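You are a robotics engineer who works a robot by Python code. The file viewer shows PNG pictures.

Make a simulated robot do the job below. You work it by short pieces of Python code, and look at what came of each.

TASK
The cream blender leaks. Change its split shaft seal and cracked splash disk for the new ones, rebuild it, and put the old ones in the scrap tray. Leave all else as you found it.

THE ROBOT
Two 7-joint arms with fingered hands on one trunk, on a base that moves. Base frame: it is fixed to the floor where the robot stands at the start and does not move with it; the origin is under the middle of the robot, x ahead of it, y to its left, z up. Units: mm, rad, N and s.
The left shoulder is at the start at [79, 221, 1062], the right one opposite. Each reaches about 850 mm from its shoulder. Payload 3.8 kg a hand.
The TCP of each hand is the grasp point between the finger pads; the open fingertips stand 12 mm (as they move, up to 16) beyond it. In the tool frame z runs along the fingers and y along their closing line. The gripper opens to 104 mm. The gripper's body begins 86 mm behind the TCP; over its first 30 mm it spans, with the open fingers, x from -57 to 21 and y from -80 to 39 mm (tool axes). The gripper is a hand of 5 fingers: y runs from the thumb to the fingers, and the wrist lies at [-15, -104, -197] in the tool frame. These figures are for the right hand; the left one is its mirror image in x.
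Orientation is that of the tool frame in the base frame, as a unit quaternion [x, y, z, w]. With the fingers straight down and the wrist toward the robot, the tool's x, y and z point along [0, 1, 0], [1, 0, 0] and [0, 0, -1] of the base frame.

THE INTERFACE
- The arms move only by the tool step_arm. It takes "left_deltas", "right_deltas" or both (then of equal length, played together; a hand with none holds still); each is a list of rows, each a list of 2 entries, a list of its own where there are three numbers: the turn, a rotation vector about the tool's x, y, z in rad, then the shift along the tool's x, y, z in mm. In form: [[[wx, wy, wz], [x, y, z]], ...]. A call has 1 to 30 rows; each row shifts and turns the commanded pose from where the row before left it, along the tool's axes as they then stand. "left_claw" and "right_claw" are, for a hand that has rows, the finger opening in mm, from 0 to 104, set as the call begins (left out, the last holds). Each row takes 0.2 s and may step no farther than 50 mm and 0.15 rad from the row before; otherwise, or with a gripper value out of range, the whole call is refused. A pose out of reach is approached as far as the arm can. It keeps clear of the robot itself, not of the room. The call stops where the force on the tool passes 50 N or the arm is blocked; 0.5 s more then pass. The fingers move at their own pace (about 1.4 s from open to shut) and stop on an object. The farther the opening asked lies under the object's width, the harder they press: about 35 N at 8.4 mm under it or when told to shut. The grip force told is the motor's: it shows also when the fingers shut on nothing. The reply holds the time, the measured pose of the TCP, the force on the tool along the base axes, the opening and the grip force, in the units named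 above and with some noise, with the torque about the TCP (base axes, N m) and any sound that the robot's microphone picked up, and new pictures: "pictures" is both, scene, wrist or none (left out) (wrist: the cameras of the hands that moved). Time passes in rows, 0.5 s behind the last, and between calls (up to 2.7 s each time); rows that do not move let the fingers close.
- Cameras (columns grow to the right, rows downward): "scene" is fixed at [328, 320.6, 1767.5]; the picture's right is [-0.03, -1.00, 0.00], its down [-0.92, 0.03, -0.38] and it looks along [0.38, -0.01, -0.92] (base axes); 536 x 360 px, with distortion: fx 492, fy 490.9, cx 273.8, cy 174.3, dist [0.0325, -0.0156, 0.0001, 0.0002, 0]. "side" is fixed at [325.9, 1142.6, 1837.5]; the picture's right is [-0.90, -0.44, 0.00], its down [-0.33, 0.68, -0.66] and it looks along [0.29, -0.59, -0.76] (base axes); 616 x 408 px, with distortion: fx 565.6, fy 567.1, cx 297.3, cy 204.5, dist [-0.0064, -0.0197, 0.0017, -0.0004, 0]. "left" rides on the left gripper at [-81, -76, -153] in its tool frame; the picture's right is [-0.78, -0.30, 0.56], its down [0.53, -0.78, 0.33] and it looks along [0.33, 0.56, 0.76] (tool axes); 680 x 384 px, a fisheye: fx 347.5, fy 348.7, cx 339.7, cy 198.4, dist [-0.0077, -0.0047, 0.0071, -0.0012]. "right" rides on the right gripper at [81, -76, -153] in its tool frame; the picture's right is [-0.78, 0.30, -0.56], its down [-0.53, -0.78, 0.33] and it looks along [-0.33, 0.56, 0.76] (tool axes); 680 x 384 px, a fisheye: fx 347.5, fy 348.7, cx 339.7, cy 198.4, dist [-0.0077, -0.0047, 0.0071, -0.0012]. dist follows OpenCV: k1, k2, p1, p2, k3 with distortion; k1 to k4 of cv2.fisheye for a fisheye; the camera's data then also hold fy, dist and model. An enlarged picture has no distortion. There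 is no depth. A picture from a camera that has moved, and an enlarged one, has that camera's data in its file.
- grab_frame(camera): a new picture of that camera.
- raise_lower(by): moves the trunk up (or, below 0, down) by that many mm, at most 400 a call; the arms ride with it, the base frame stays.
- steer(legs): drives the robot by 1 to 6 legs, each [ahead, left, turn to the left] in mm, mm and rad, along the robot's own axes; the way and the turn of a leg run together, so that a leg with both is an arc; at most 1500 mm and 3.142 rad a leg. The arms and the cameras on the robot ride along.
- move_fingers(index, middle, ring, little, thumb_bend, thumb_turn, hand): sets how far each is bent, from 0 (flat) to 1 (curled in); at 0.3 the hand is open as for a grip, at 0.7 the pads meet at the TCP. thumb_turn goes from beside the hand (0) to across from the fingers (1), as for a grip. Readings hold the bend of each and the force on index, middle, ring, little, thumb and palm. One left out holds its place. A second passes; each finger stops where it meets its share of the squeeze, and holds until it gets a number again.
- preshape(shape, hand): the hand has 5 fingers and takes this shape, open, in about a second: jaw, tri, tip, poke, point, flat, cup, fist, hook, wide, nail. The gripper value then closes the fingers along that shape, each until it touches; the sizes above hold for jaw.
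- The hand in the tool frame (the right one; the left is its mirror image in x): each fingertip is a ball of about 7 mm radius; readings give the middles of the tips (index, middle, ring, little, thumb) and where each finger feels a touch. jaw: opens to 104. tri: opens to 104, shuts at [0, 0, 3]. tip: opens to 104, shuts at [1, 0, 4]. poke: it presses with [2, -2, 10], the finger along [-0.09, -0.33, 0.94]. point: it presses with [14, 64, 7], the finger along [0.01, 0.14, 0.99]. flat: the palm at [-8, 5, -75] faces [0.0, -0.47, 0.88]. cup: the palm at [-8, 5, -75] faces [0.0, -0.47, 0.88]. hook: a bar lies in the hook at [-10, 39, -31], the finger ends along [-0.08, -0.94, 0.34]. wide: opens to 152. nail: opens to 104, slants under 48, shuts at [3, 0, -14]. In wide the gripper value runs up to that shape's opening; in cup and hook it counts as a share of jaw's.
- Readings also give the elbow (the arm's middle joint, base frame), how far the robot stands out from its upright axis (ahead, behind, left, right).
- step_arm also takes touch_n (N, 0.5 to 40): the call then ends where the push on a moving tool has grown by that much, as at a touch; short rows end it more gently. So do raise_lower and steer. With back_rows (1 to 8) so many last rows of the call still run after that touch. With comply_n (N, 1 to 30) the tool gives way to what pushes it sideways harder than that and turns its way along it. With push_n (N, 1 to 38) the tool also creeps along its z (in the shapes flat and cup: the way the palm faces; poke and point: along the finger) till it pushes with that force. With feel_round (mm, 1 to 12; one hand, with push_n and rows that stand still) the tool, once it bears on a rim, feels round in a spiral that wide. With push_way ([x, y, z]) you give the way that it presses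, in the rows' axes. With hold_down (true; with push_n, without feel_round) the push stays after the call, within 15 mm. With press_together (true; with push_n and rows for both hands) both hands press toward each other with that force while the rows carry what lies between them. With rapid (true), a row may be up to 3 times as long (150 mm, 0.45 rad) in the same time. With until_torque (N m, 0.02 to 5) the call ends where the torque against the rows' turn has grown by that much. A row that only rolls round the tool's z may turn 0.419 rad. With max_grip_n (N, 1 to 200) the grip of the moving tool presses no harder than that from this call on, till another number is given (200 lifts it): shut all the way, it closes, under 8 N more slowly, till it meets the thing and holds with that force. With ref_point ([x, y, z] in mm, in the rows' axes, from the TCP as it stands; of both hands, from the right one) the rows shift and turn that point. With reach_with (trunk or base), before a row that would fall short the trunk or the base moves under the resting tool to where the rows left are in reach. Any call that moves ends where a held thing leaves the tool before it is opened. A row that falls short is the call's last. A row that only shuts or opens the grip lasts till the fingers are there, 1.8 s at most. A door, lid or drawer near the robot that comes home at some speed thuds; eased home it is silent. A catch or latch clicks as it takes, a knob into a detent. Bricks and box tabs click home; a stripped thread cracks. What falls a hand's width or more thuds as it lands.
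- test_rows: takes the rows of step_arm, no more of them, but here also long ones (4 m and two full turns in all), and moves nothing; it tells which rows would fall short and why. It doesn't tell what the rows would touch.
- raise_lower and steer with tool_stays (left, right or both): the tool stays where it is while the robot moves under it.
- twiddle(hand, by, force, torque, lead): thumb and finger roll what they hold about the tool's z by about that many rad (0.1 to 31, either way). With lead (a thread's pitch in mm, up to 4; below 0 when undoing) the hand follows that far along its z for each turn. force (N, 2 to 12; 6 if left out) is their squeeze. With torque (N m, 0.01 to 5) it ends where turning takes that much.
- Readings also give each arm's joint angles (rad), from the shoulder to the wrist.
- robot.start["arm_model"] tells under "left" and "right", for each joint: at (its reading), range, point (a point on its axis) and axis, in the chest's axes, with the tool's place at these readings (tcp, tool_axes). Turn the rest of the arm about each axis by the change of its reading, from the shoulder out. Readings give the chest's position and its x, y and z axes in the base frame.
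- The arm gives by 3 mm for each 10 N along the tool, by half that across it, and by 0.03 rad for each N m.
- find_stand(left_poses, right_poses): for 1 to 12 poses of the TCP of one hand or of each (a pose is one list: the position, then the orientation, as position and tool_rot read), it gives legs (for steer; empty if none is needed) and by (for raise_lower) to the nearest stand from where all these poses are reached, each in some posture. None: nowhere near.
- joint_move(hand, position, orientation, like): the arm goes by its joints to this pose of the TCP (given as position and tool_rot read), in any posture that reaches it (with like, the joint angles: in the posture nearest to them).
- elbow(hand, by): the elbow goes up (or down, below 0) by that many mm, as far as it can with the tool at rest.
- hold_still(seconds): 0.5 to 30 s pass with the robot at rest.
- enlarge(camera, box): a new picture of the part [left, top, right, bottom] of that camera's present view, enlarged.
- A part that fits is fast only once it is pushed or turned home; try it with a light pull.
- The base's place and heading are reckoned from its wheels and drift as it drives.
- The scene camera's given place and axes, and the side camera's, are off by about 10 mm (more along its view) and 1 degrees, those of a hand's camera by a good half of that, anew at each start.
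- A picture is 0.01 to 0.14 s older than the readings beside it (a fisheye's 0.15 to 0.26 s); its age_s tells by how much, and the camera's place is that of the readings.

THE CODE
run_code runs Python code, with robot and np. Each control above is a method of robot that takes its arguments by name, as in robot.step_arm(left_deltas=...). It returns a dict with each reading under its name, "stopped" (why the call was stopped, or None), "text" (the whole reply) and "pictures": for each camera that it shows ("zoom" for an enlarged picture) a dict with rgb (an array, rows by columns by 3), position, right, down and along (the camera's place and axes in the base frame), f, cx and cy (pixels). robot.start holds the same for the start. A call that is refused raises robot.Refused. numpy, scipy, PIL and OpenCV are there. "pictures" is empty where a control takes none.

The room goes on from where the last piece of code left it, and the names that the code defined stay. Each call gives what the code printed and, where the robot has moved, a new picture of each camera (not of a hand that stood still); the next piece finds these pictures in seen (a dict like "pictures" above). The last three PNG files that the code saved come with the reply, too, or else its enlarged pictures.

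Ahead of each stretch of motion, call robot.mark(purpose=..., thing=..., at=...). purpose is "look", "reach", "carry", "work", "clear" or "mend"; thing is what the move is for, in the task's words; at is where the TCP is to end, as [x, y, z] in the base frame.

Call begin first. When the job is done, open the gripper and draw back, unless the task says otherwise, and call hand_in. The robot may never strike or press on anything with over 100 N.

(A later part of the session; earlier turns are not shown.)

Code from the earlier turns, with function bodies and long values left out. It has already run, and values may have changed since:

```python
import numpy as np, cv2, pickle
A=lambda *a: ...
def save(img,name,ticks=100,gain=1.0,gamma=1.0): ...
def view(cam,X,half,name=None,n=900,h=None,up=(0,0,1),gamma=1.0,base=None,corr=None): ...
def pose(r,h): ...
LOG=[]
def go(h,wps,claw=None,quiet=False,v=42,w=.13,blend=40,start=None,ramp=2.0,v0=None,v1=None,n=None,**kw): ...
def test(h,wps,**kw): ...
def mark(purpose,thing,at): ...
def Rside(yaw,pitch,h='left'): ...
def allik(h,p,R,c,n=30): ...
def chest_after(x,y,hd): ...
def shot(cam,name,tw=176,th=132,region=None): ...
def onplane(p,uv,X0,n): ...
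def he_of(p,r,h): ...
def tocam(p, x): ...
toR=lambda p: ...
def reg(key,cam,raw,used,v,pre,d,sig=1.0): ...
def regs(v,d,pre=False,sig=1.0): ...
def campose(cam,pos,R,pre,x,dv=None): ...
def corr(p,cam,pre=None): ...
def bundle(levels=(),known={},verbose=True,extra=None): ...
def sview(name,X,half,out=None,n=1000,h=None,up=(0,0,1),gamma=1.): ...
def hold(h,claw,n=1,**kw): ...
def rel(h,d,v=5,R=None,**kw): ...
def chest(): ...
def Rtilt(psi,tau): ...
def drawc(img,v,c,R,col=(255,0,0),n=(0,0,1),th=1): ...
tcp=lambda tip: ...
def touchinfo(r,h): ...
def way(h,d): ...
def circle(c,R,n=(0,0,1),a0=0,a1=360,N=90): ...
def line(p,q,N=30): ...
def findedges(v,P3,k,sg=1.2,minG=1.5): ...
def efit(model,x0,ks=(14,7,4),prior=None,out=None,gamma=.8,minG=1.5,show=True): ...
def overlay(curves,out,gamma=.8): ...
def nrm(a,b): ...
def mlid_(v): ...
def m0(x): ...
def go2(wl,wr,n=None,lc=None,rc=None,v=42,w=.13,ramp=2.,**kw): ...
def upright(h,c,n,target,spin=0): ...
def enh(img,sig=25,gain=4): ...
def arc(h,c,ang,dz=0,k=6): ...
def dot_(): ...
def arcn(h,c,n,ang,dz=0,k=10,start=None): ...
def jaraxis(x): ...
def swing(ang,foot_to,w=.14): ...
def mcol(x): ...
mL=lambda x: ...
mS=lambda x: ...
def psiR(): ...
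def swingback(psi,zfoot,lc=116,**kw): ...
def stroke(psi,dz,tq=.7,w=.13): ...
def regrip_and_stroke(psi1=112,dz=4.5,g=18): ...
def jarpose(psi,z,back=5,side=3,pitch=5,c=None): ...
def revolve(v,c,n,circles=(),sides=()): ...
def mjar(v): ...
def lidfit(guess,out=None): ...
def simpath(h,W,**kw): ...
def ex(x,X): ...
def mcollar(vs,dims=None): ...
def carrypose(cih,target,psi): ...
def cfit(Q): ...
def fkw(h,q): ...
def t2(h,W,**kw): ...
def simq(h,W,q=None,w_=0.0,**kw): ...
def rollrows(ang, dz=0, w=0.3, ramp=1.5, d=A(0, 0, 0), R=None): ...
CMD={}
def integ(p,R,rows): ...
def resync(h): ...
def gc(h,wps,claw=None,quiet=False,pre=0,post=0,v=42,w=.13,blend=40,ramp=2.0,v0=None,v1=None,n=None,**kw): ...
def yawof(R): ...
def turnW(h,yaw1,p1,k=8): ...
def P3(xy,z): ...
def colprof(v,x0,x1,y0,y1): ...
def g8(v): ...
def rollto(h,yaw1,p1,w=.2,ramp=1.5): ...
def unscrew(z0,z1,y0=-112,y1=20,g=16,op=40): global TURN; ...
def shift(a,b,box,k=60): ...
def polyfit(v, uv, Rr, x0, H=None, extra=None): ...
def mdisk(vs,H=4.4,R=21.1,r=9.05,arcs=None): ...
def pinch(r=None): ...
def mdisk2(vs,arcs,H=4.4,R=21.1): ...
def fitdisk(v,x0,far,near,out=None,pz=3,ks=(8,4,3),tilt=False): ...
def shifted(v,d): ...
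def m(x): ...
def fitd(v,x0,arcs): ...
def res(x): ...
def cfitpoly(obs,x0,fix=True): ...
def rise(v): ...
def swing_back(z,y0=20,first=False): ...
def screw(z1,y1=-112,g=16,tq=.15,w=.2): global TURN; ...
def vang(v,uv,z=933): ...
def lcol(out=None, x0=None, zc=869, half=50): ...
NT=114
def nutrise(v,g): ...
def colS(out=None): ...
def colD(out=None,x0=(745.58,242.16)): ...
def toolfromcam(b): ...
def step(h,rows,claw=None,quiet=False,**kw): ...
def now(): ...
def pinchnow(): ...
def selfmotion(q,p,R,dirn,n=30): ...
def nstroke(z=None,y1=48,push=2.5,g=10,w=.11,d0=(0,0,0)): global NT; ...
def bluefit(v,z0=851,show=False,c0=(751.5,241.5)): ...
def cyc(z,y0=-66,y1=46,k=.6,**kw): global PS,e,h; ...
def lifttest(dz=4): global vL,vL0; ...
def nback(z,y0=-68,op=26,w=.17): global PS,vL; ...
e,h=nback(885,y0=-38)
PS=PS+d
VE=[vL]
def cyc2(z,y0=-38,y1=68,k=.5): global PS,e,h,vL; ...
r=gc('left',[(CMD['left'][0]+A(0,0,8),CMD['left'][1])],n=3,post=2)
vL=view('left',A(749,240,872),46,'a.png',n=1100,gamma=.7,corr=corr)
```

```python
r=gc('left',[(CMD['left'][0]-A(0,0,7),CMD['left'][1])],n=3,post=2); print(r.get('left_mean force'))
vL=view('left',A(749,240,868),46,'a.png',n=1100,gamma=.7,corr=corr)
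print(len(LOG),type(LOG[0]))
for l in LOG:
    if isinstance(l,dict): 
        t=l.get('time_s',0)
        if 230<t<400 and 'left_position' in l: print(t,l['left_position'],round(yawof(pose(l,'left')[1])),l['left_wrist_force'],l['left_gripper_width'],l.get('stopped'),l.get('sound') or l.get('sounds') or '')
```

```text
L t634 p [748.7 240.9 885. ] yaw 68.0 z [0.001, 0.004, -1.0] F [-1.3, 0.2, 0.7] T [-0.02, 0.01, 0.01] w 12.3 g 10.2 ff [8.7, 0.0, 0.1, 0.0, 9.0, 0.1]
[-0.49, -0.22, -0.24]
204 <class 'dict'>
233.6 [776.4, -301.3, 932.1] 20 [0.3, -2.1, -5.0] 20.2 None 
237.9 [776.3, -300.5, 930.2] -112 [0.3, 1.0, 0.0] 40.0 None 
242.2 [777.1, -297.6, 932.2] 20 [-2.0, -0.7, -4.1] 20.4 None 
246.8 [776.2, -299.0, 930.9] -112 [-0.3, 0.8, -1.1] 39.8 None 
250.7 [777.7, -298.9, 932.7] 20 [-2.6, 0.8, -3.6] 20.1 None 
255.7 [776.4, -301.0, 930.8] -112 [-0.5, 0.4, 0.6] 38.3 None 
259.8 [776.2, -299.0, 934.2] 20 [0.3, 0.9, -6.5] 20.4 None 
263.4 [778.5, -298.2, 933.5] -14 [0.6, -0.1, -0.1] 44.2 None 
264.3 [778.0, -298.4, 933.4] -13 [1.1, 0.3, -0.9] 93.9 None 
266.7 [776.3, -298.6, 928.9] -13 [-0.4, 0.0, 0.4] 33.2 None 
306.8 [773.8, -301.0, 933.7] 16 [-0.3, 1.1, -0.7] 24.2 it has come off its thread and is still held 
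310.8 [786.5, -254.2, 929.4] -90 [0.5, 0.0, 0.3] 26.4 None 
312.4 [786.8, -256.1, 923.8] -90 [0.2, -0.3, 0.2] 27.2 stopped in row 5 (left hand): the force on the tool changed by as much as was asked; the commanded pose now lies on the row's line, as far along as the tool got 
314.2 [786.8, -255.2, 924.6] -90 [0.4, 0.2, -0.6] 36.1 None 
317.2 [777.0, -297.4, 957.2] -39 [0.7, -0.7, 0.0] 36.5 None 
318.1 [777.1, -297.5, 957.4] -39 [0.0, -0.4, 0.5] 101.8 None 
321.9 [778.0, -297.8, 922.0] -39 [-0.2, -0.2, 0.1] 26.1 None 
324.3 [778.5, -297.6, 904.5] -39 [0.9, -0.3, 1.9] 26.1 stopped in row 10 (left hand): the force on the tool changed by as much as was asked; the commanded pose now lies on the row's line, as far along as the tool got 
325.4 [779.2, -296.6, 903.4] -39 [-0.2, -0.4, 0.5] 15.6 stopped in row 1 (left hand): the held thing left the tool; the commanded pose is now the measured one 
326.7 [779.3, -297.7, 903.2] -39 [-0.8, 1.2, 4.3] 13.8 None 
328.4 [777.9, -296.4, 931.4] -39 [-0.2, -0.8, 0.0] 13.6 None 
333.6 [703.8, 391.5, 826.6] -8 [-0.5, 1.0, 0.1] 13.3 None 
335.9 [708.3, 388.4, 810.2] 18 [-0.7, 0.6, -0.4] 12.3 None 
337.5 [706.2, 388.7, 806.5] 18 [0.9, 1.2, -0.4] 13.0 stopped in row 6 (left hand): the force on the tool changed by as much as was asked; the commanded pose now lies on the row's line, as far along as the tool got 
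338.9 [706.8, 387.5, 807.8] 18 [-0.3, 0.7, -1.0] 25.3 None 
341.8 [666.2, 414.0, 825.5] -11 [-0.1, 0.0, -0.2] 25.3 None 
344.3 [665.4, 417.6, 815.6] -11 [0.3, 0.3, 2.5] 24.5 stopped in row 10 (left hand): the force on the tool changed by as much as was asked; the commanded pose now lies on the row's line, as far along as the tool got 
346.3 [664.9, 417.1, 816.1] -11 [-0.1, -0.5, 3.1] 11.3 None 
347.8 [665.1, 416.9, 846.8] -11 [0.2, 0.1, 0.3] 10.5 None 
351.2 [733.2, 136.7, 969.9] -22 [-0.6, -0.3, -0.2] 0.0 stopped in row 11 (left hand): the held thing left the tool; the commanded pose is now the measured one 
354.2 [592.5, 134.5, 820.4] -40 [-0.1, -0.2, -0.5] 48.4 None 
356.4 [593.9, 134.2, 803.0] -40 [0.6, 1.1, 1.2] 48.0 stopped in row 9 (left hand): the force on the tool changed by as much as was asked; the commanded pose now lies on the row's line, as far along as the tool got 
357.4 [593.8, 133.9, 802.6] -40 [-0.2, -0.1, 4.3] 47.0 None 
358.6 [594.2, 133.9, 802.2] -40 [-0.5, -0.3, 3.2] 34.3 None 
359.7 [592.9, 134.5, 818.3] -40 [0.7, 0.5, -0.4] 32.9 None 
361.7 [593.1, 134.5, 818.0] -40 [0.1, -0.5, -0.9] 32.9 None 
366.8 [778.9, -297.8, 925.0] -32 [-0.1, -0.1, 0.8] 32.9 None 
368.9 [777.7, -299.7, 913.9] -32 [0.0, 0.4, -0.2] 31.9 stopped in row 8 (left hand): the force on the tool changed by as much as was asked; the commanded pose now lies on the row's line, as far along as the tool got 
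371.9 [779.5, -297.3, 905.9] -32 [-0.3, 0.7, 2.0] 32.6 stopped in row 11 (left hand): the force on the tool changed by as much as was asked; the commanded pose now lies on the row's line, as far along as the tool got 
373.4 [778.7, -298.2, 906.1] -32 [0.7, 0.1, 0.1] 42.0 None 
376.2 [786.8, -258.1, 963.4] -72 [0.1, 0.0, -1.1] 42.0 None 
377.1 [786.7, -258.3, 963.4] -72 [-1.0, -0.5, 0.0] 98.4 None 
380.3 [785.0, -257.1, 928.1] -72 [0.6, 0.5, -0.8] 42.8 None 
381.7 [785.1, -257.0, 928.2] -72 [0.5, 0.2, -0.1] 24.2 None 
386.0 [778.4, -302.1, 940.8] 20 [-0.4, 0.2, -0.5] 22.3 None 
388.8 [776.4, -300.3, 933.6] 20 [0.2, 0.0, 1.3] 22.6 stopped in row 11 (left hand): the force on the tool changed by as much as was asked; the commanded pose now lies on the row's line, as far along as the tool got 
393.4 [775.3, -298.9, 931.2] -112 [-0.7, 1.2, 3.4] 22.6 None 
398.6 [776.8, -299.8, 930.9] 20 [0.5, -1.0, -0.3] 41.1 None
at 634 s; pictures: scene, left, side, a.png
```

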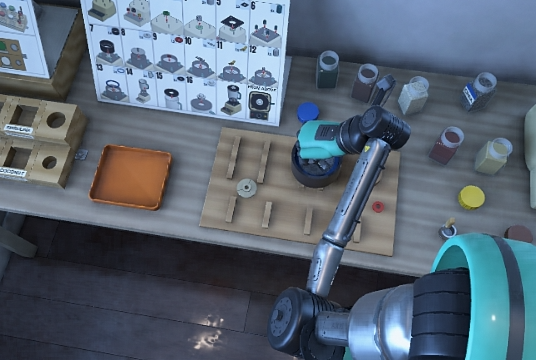

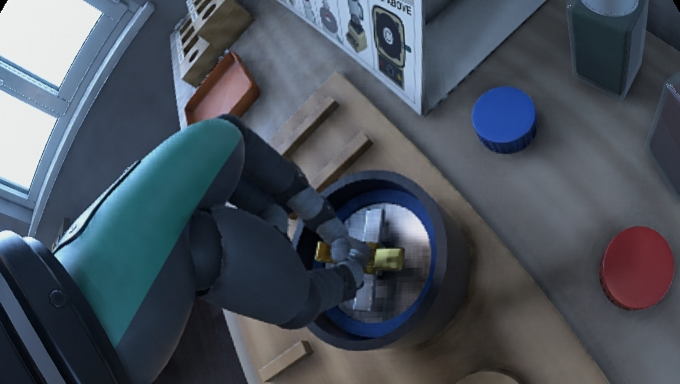

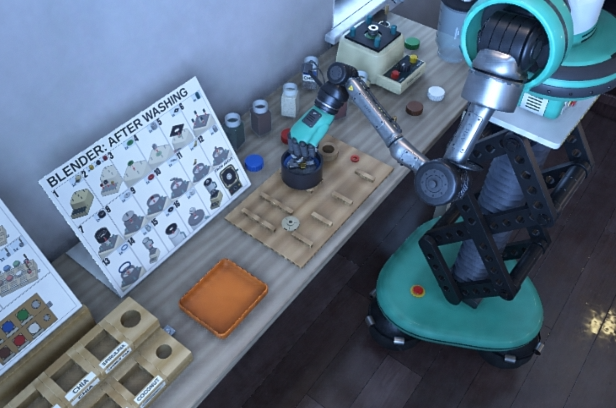

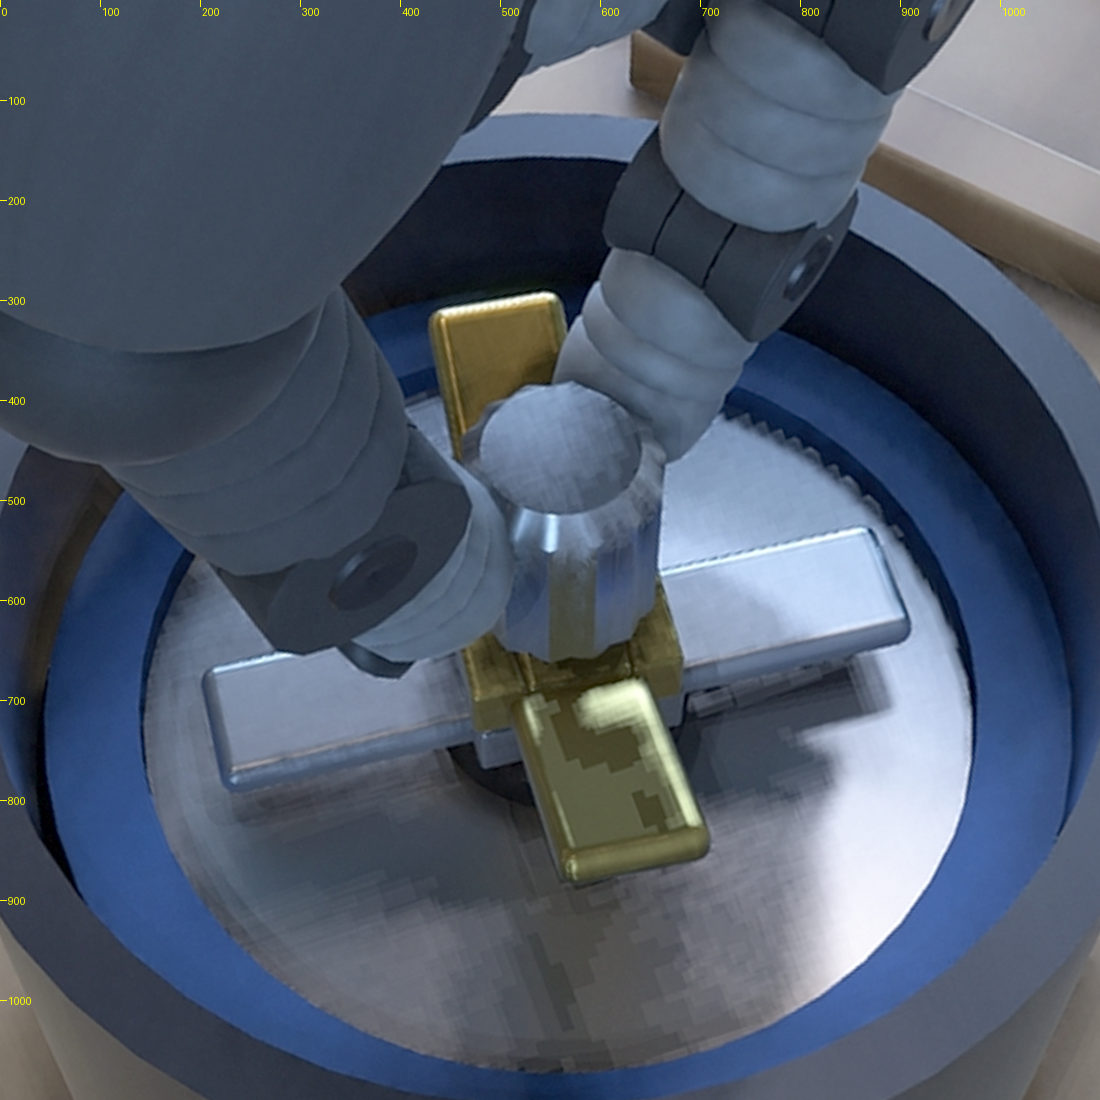

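```python
PS=PS+A(1.2,0.0)
cyc2(885,y0=-68)
v,c=colD(x0=(746.7,239.3))
```

```text
L t639 p [749.6 237.8 883.2] yaw -68.2 z [0.002, 0.011, -1.0] F [0.7, -0.3, -0.6] T [-0.04, -0.01, 0.02] w 26.6 g 0.0 ff [0.0, 0.1, 0.1, 0.0, 0.1, 0.0]
  turned 1584 gasket [752.14 238.78 846.44] pinch [748.65 239.4  879.2 ] err [1.65 0.47] tips over gasket 32.8 rise (np.float64(5.6), np.float64(38.2)) [-0.56  1.28  0.27  1.78  1.83 -0.91 -1.09]
L t645 p [749.  240.1 880.7] yaw 67.9 z [0.002, 0.008, -1.0] F [0.7, 1.4, 2.3] T [0.05, -0.02, 0.01] w 12.2 g 9.9 ff [9.6, 0.1, 0.0, 0.0, 9.3, 0.0]
    1720 touch [[-1.1, 5.8, 3.9], None, None, None, [-0.8, -8.7, 1.0]] [[-1.6, 10.0, 3.3], [-1.4, -14.6, 1.8]] 
fit [747.2  239.21] n 130 med 0.46 inl 0.90
at 645 s; pictures: scene, left, side, a.png, b.png
```

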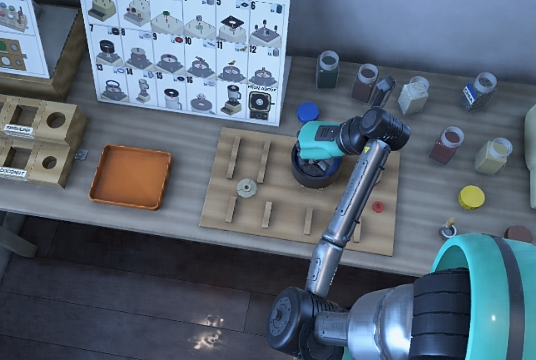

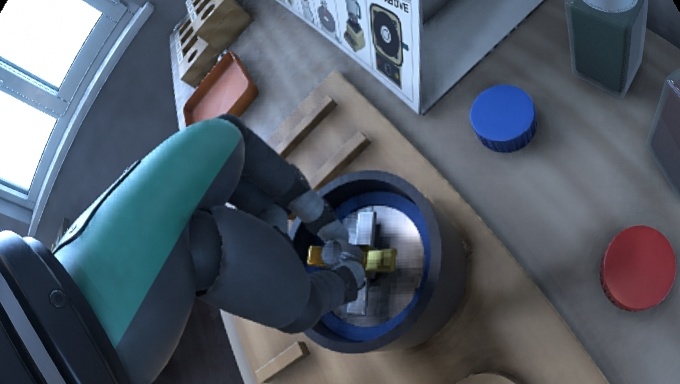

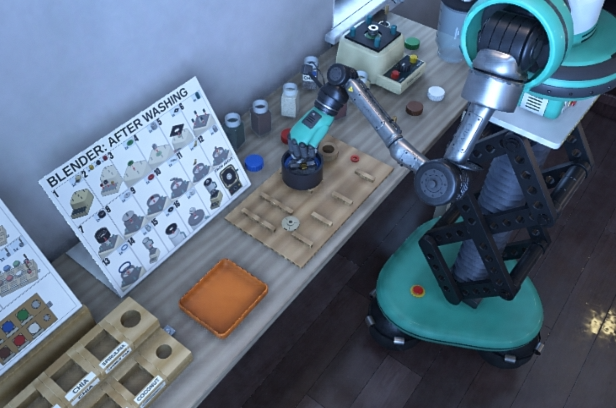

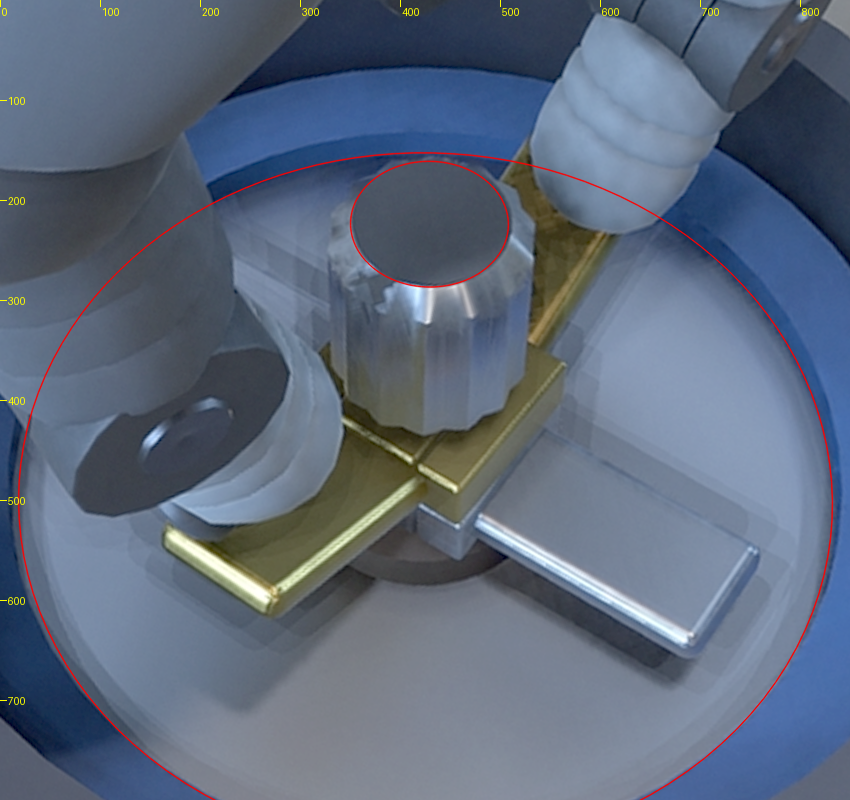

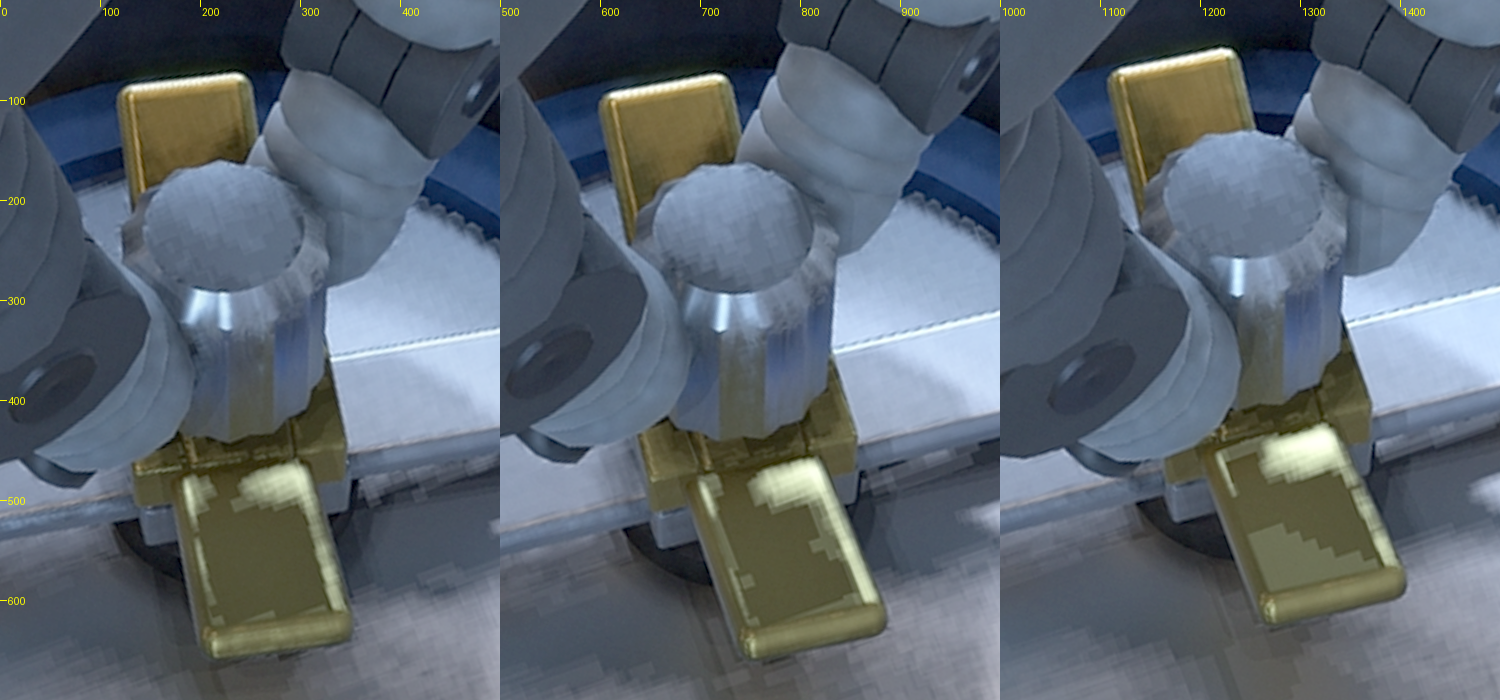

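```python
cyc2(885.8,y0=-68)
def lift2(dz=7):
    global vL
    r=gc('left',[(CMD['left'][0]+A(0,0,dz),CMD['left'][1])],n=3,post=2); print(r.get('left_mean force'))
    vL=view('left',A(749,240,872),46,'a.png',n=1100,gamma=.7,corr=corr); return r
```

```text
L t650 p [752.3 238.9 884.7] yaw -68.2 z [0.005, 0.007, -1.0] F [-0.3, 0.2, 0.4] T [0.0, 0.03, 0.04] w 27.2 g 0.0 ff [0.0, 0.1, 0.0, 0.0, 0.0, 0.0]
  turned 1720 gasket [748.74 238.53 845.74] pinch [751.48 240.75 881.86] err [-4.58 -1.13] tips over gasket 36.1 rise (np.float64(6.3), np.float64(39.7)) [-0.57  1.3   0.29  1.77  1.86 -0.9  -1.1 ]
L t654 p [749.  240.3 882. ] yaw 67.9 z [0.007, 0.007, -1.0] F [-0.8, 0.6, 2.7] T [0.05, -0.02, -0.07] w 10.8 g 9.8 ff [9.9, 0.0, 0.1, 0.1, 9.6, 0.0]
    1856 touch [[-1.1, 6.8, 4.1], None, None, None, [-0.7, -8.9, 2.3]] [[-0.6, 10.6, 4.0], [0.3, -14.0, 3.2]]
at 654 s; pictures: scene, side, a.png, b.png
```

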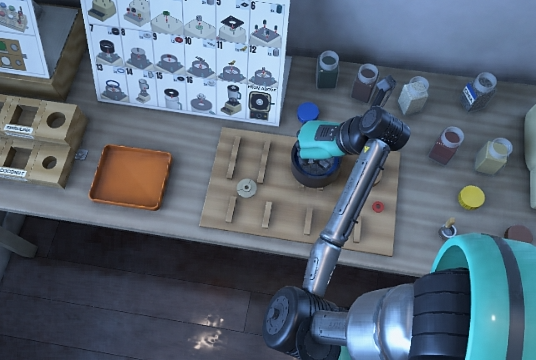

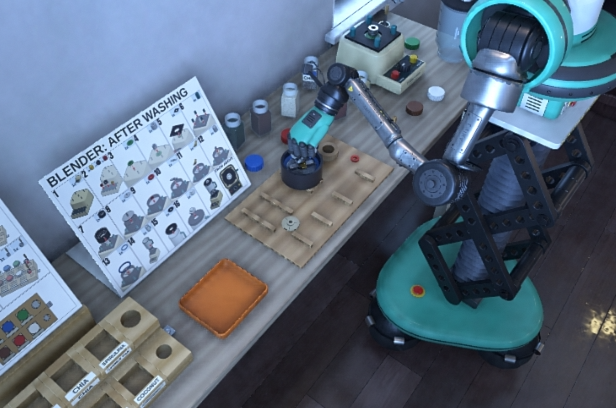

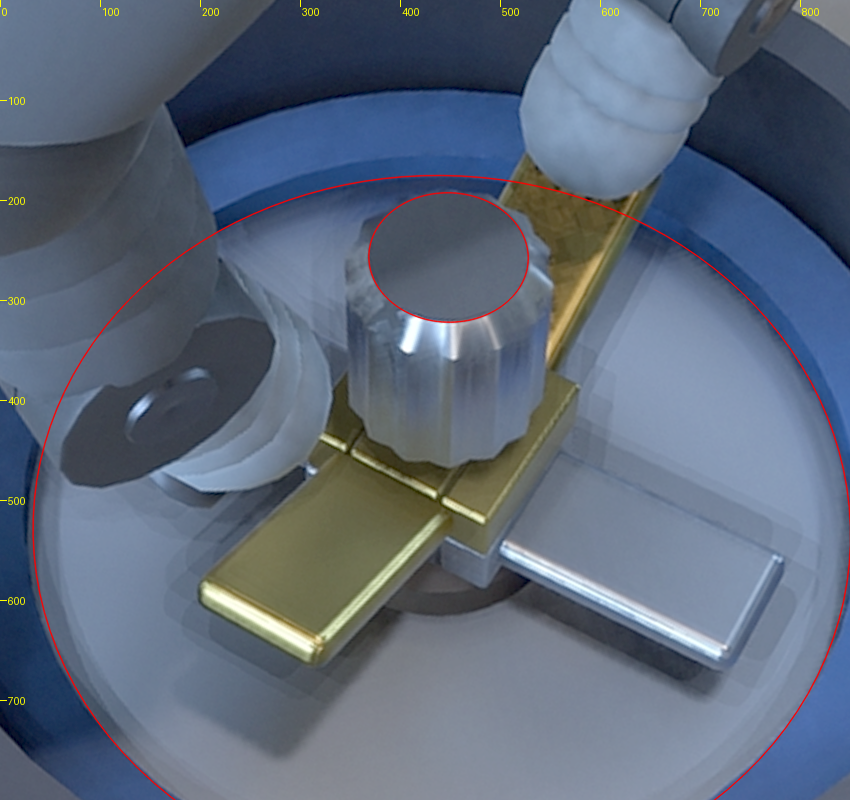

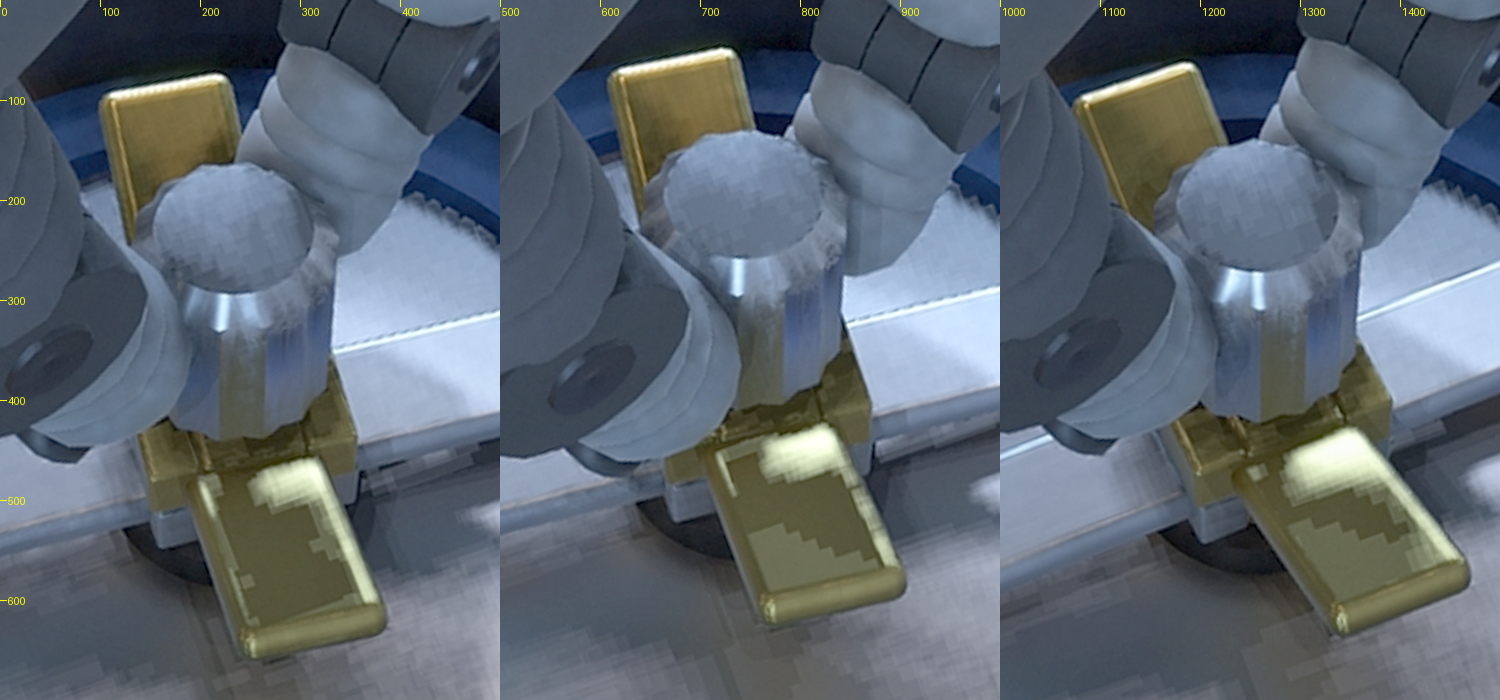

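```python
r=lift2(6.5)
```

```text
L t656 p [749.1 240.3 888. ] yaw 67.6 z [0.004, 0.007, -1.0] F [-0.2, 0.3, 0.4] T [0.01, 0.03, -0.01] w 10.0 g 4.7 ff [4.1, 0.0, 0.0, 0.0, 4.0, 0.0]
[0.19, -0.05, -0.52]
at 656 s; pictures: scene, left, side, a.png
```

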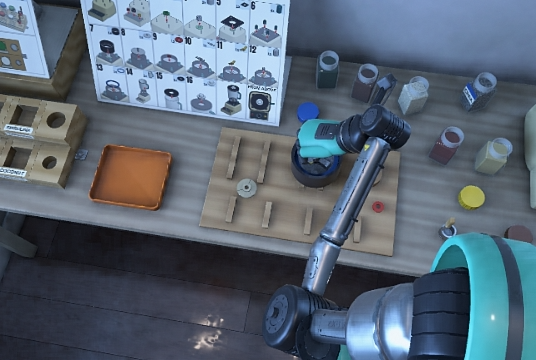

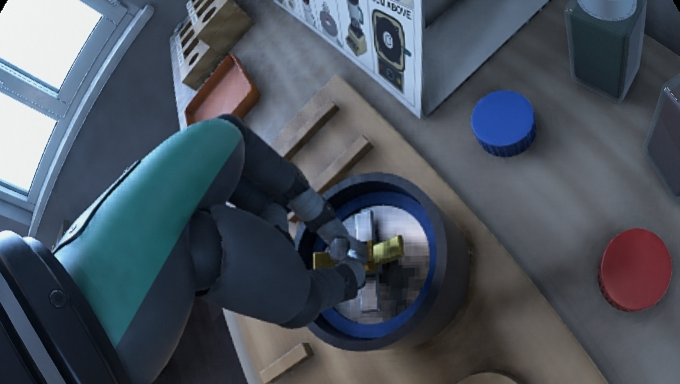

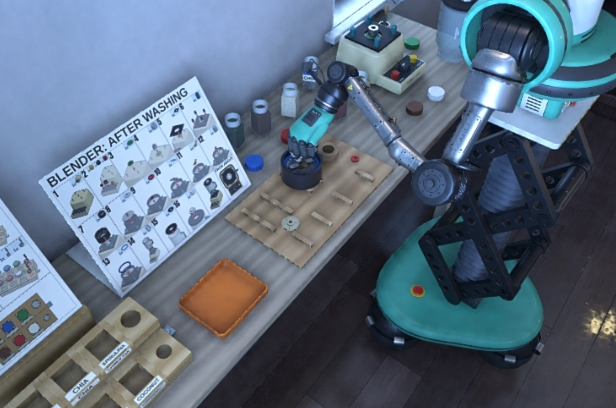

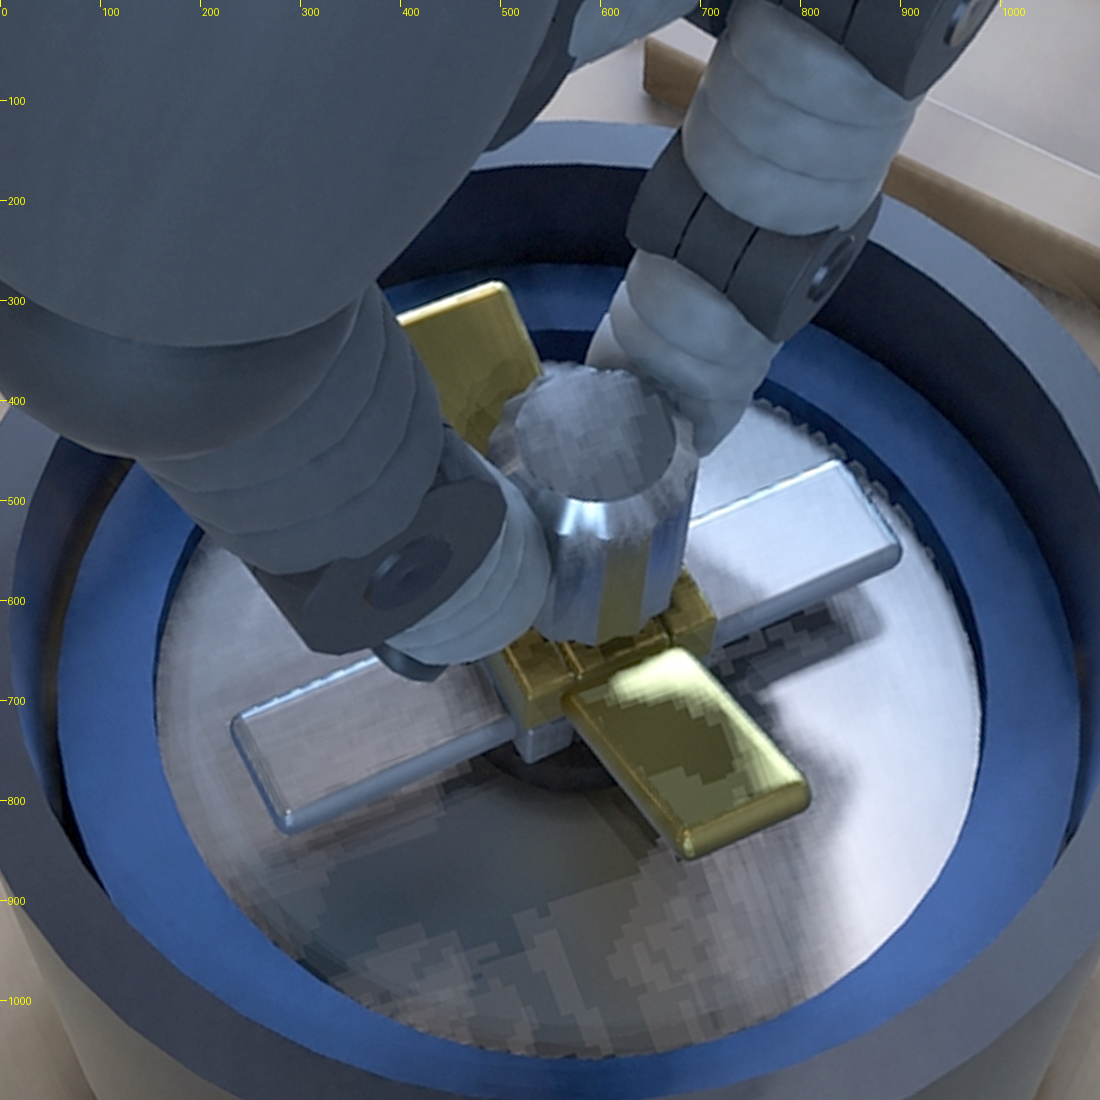

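```python
r=gc('left',[(CMD['left'][0]-A(0,0,5.5),CMD['left'][1])],n=2,post=1)
for nm,cam,box in (('a.png','scene',[92,45,182,105]),('b.png','scene',[180,45,270,105]),('c.png','scene',[180,0,290,73])):
    z=robot.enlarge(camera=cam,box=box)['pictures']['zoom']; print(z['rgb'].shape); save(cv2.resize(z['rgb'],None,fx=2,fy=2,interpolation=cv2.INTER_CUBIC),nm)
```

```text
L t657 p [749.6 240.  884.3] yaw 67.6 z [0.004, 0.007, -1.0] F [-0.2, 0.0, 0.3] T [-0.01, 0.0, 0.02] w 9.9 g 4.6 ff [4.1, 0.0, 0.0, 0.1, 4.0, 0.0]
(357, 536, 3)
(357, 536, 3)
(357, 536, 3)
at 657 s; pictures: scene, left, side, a.png, b.png, c.png
```

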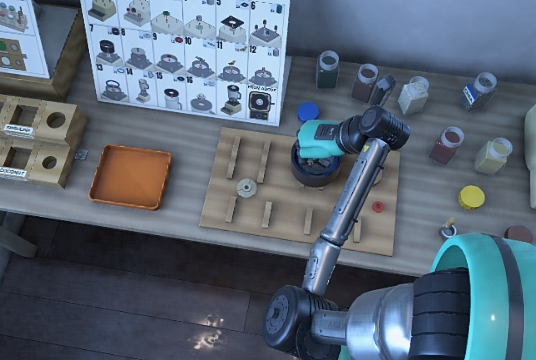

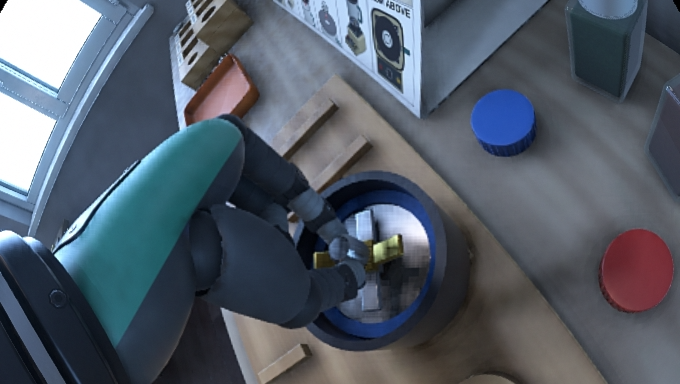

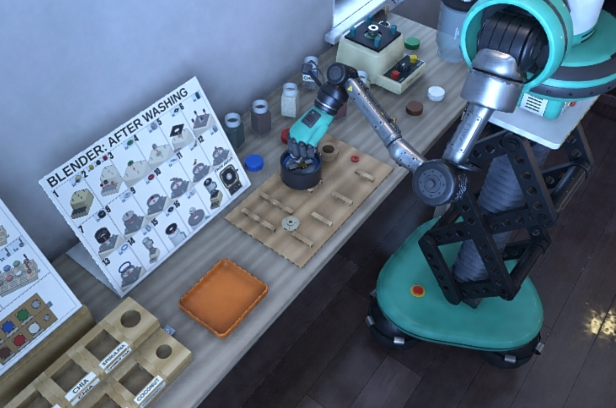

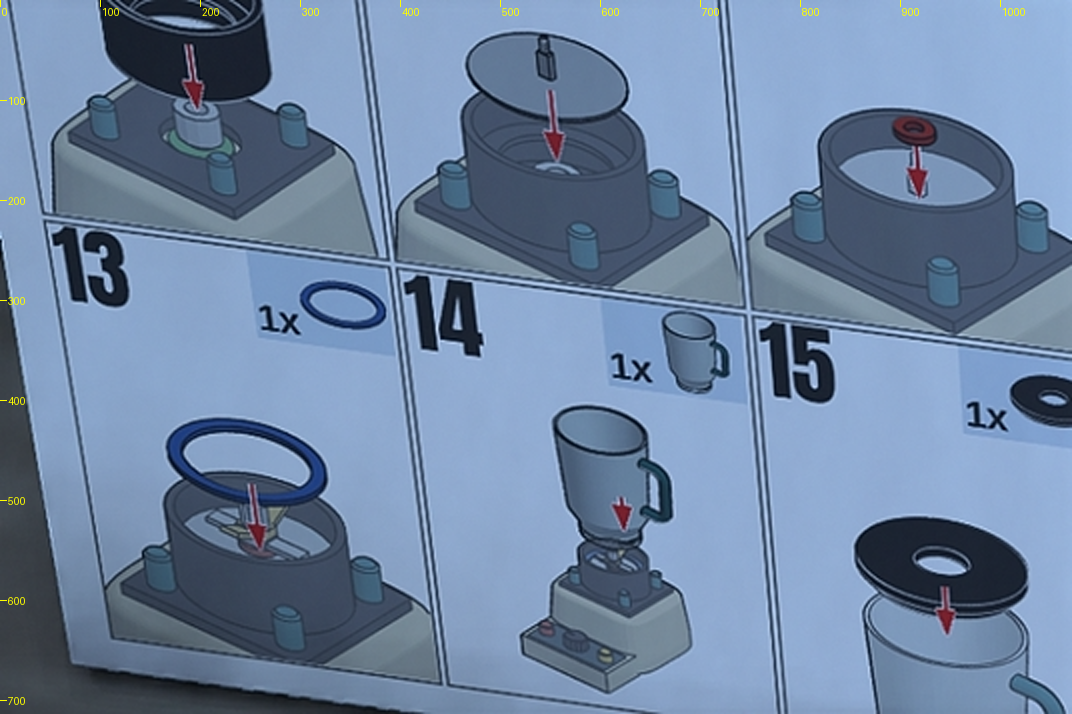

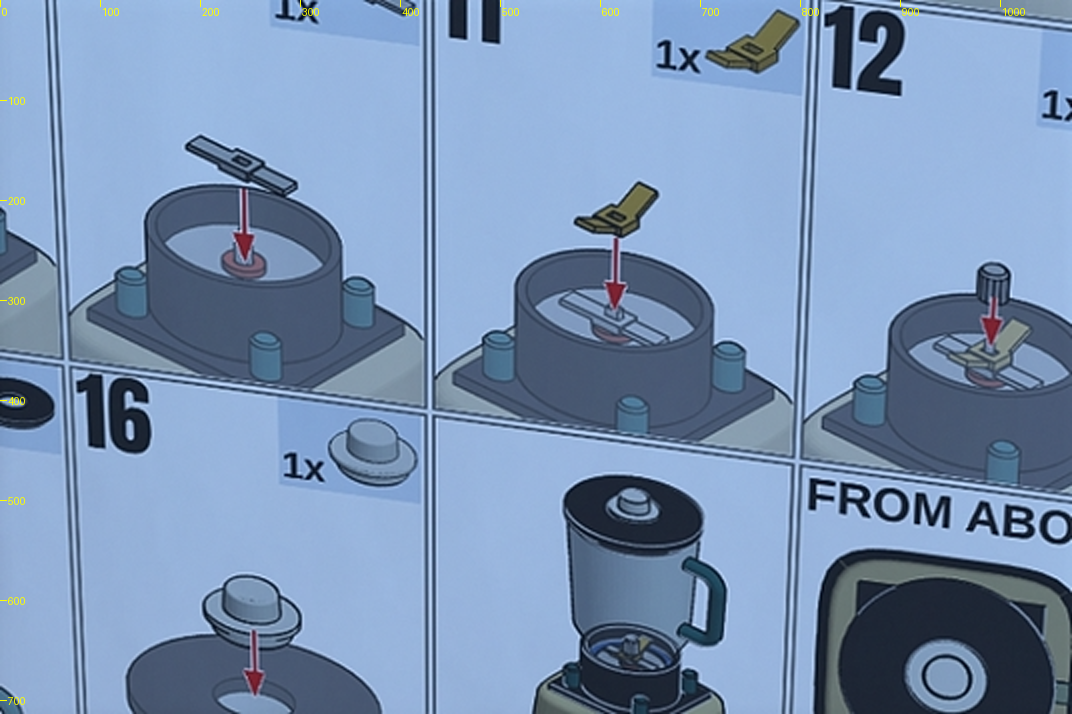

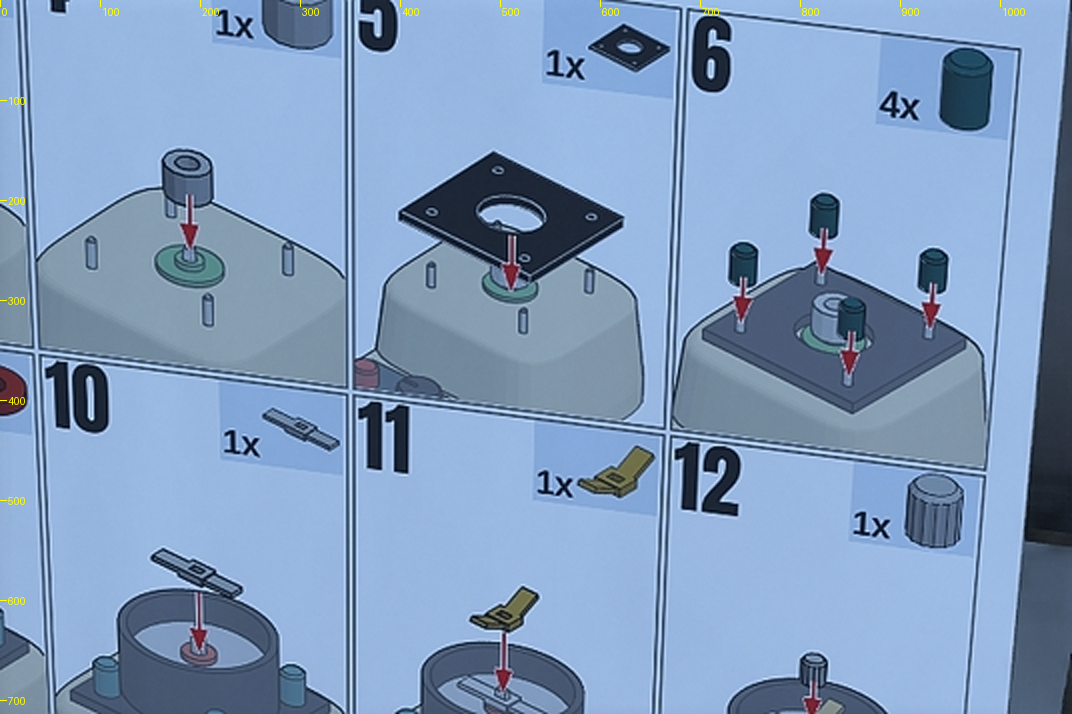

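```python
PS=A(750.0,238.6)
for i in range(3): cyc2(885.3,y0=-72,k=.3)
v,c=colD(x0=(747.2,239.3))
```

```text
L t662 p [752.1 240.3 886.7] yaw -72.3 z [0.003, 0.009, -1.0] F [0.8, 0.5, -0.8] T [-0.03, 0.0, -0.01] w 27.1 g 0.0 ff [0.1, 0.0, 0.1, 0.0, 0.1, 0.0]
  turned 1856 gasket [754.05 238.7  849.76] pinch [751.37 241.03 883.34] err [ 0.93 -1.11] tips over gasket 33.6 rise (np.float64(4.8), np.float64(48.9)) [-0.51  1.32  0.22  1.74  1.9  -0.94 -1.19]
L t668 p [747.7 240.7 883.4] yaw 68.0 z [0.003, 0.006, -1.0] F [0.7, -0.2, 2.0] T [-0.01, 0.03, -0.01] w 13.0 g 10.0 ff [9.9, 0.0, 0.1, 0.0, 9.0, 0.0]
    1996 touch [[-0.6, 7.7, 2.5], None, None, None, [-0.2, -7.3, 2.8]] [[-0.9, 12.3, 4.4], [-1.1, -12.2, 3.2]] 
L t672 p [751.2 240.9 886.2] yaw -72.3 z [-0.001, 0.006, -1.0] F [-0.2, 0.7, -0.7] T [-0.01, -0.01, -0.01] w 27.4 g 0.2 ff [0.0, 0.1, 0.0, 0.0, 0.1, 0.1]
  turned 1996 gasket [748.45 241.9  847.39] pinch [750.63 241.74 881.66] err [-3.94  1.37] tips over gasket 34.3 rise (np.float64(6.6), np.float64(34.4)) [-0.51  1.35  0.2   1.73  1.94 -0.92 -1.2 ]
L t677 p [747.6 239.7 883.6] yaw 67.9 z [0.002, 0.008, -1.0] F [-0.3, 0.9, 3.5] T [0.02, 0.02, 0.02] w 13.0 g 9.9 ff [8.7, 0.0, 0.0, 0.0, 8.5, 0.0]
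    2136 touch [[-0.5, 5.2, 3.2], None, None, None, [-0.8, -10.5, 1.7]] [[-1.3, 9.3, 3.0], [0.0, -16.0, 2.3]] 
L t682 p [749.9 239.6 884.9] yaw -72.3 z [0.003, 0.009, -1.0] F [-0.4, -0.2, -0.4] T [0.0, -0.01, 0.03] w 26.7 g 0.1 ff [0.0, 0.0, 0.0, 0.0, 0.0, 0.0]
  turned 2136 gasket [747.57 233.68 846.07] pinch [749.72 242.49 879.52] err [-3.91 -7.59] tips over gasket 33.5 rise (np.float64(7.3), np.float64(34.9)) [-0.56  1.36  0.24  1.74  1.95 -0.9  -1.21]
L t686 p [749.4 240.3 880.2] yaw 1.6 z [0.003, 0.006, -1.0] F [-0.8, -0.2, -0.1] T [-0.04, -0.01, -0.01] w 0.0 g 3.2 ff [0.0, 0.0, 0.0, 0.0, 0.0, 0.1]
   stopped: stopped in row 14 (left hand): the held thing left the tool; the commanded pose is now the measured one []
Traceback (most recent call last):
  File "code204", line 2, in <module>
    for i in range(3): cyc2(885.3,y0=-72,k=.3)
                       ~~~~^^^^^^^^^^^^^^^^^^^
  File "code196", line 6, in cyc2
    r=nstroke(y1=y1,w=.14,d0=(d[0],d[1],0)); print('   ',round(NT),'touch',r['left_touch'],A(r['left_fingertips'])[[0,4]].tolist(),r['text'][-200:] if 'sound' in r['text'] else '')
                                                                           ~^^^^^^^^^^^^^^
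KeyError: 'left_touch'
at 686 s; pictures: scene, left, side, b.png, a.png
```

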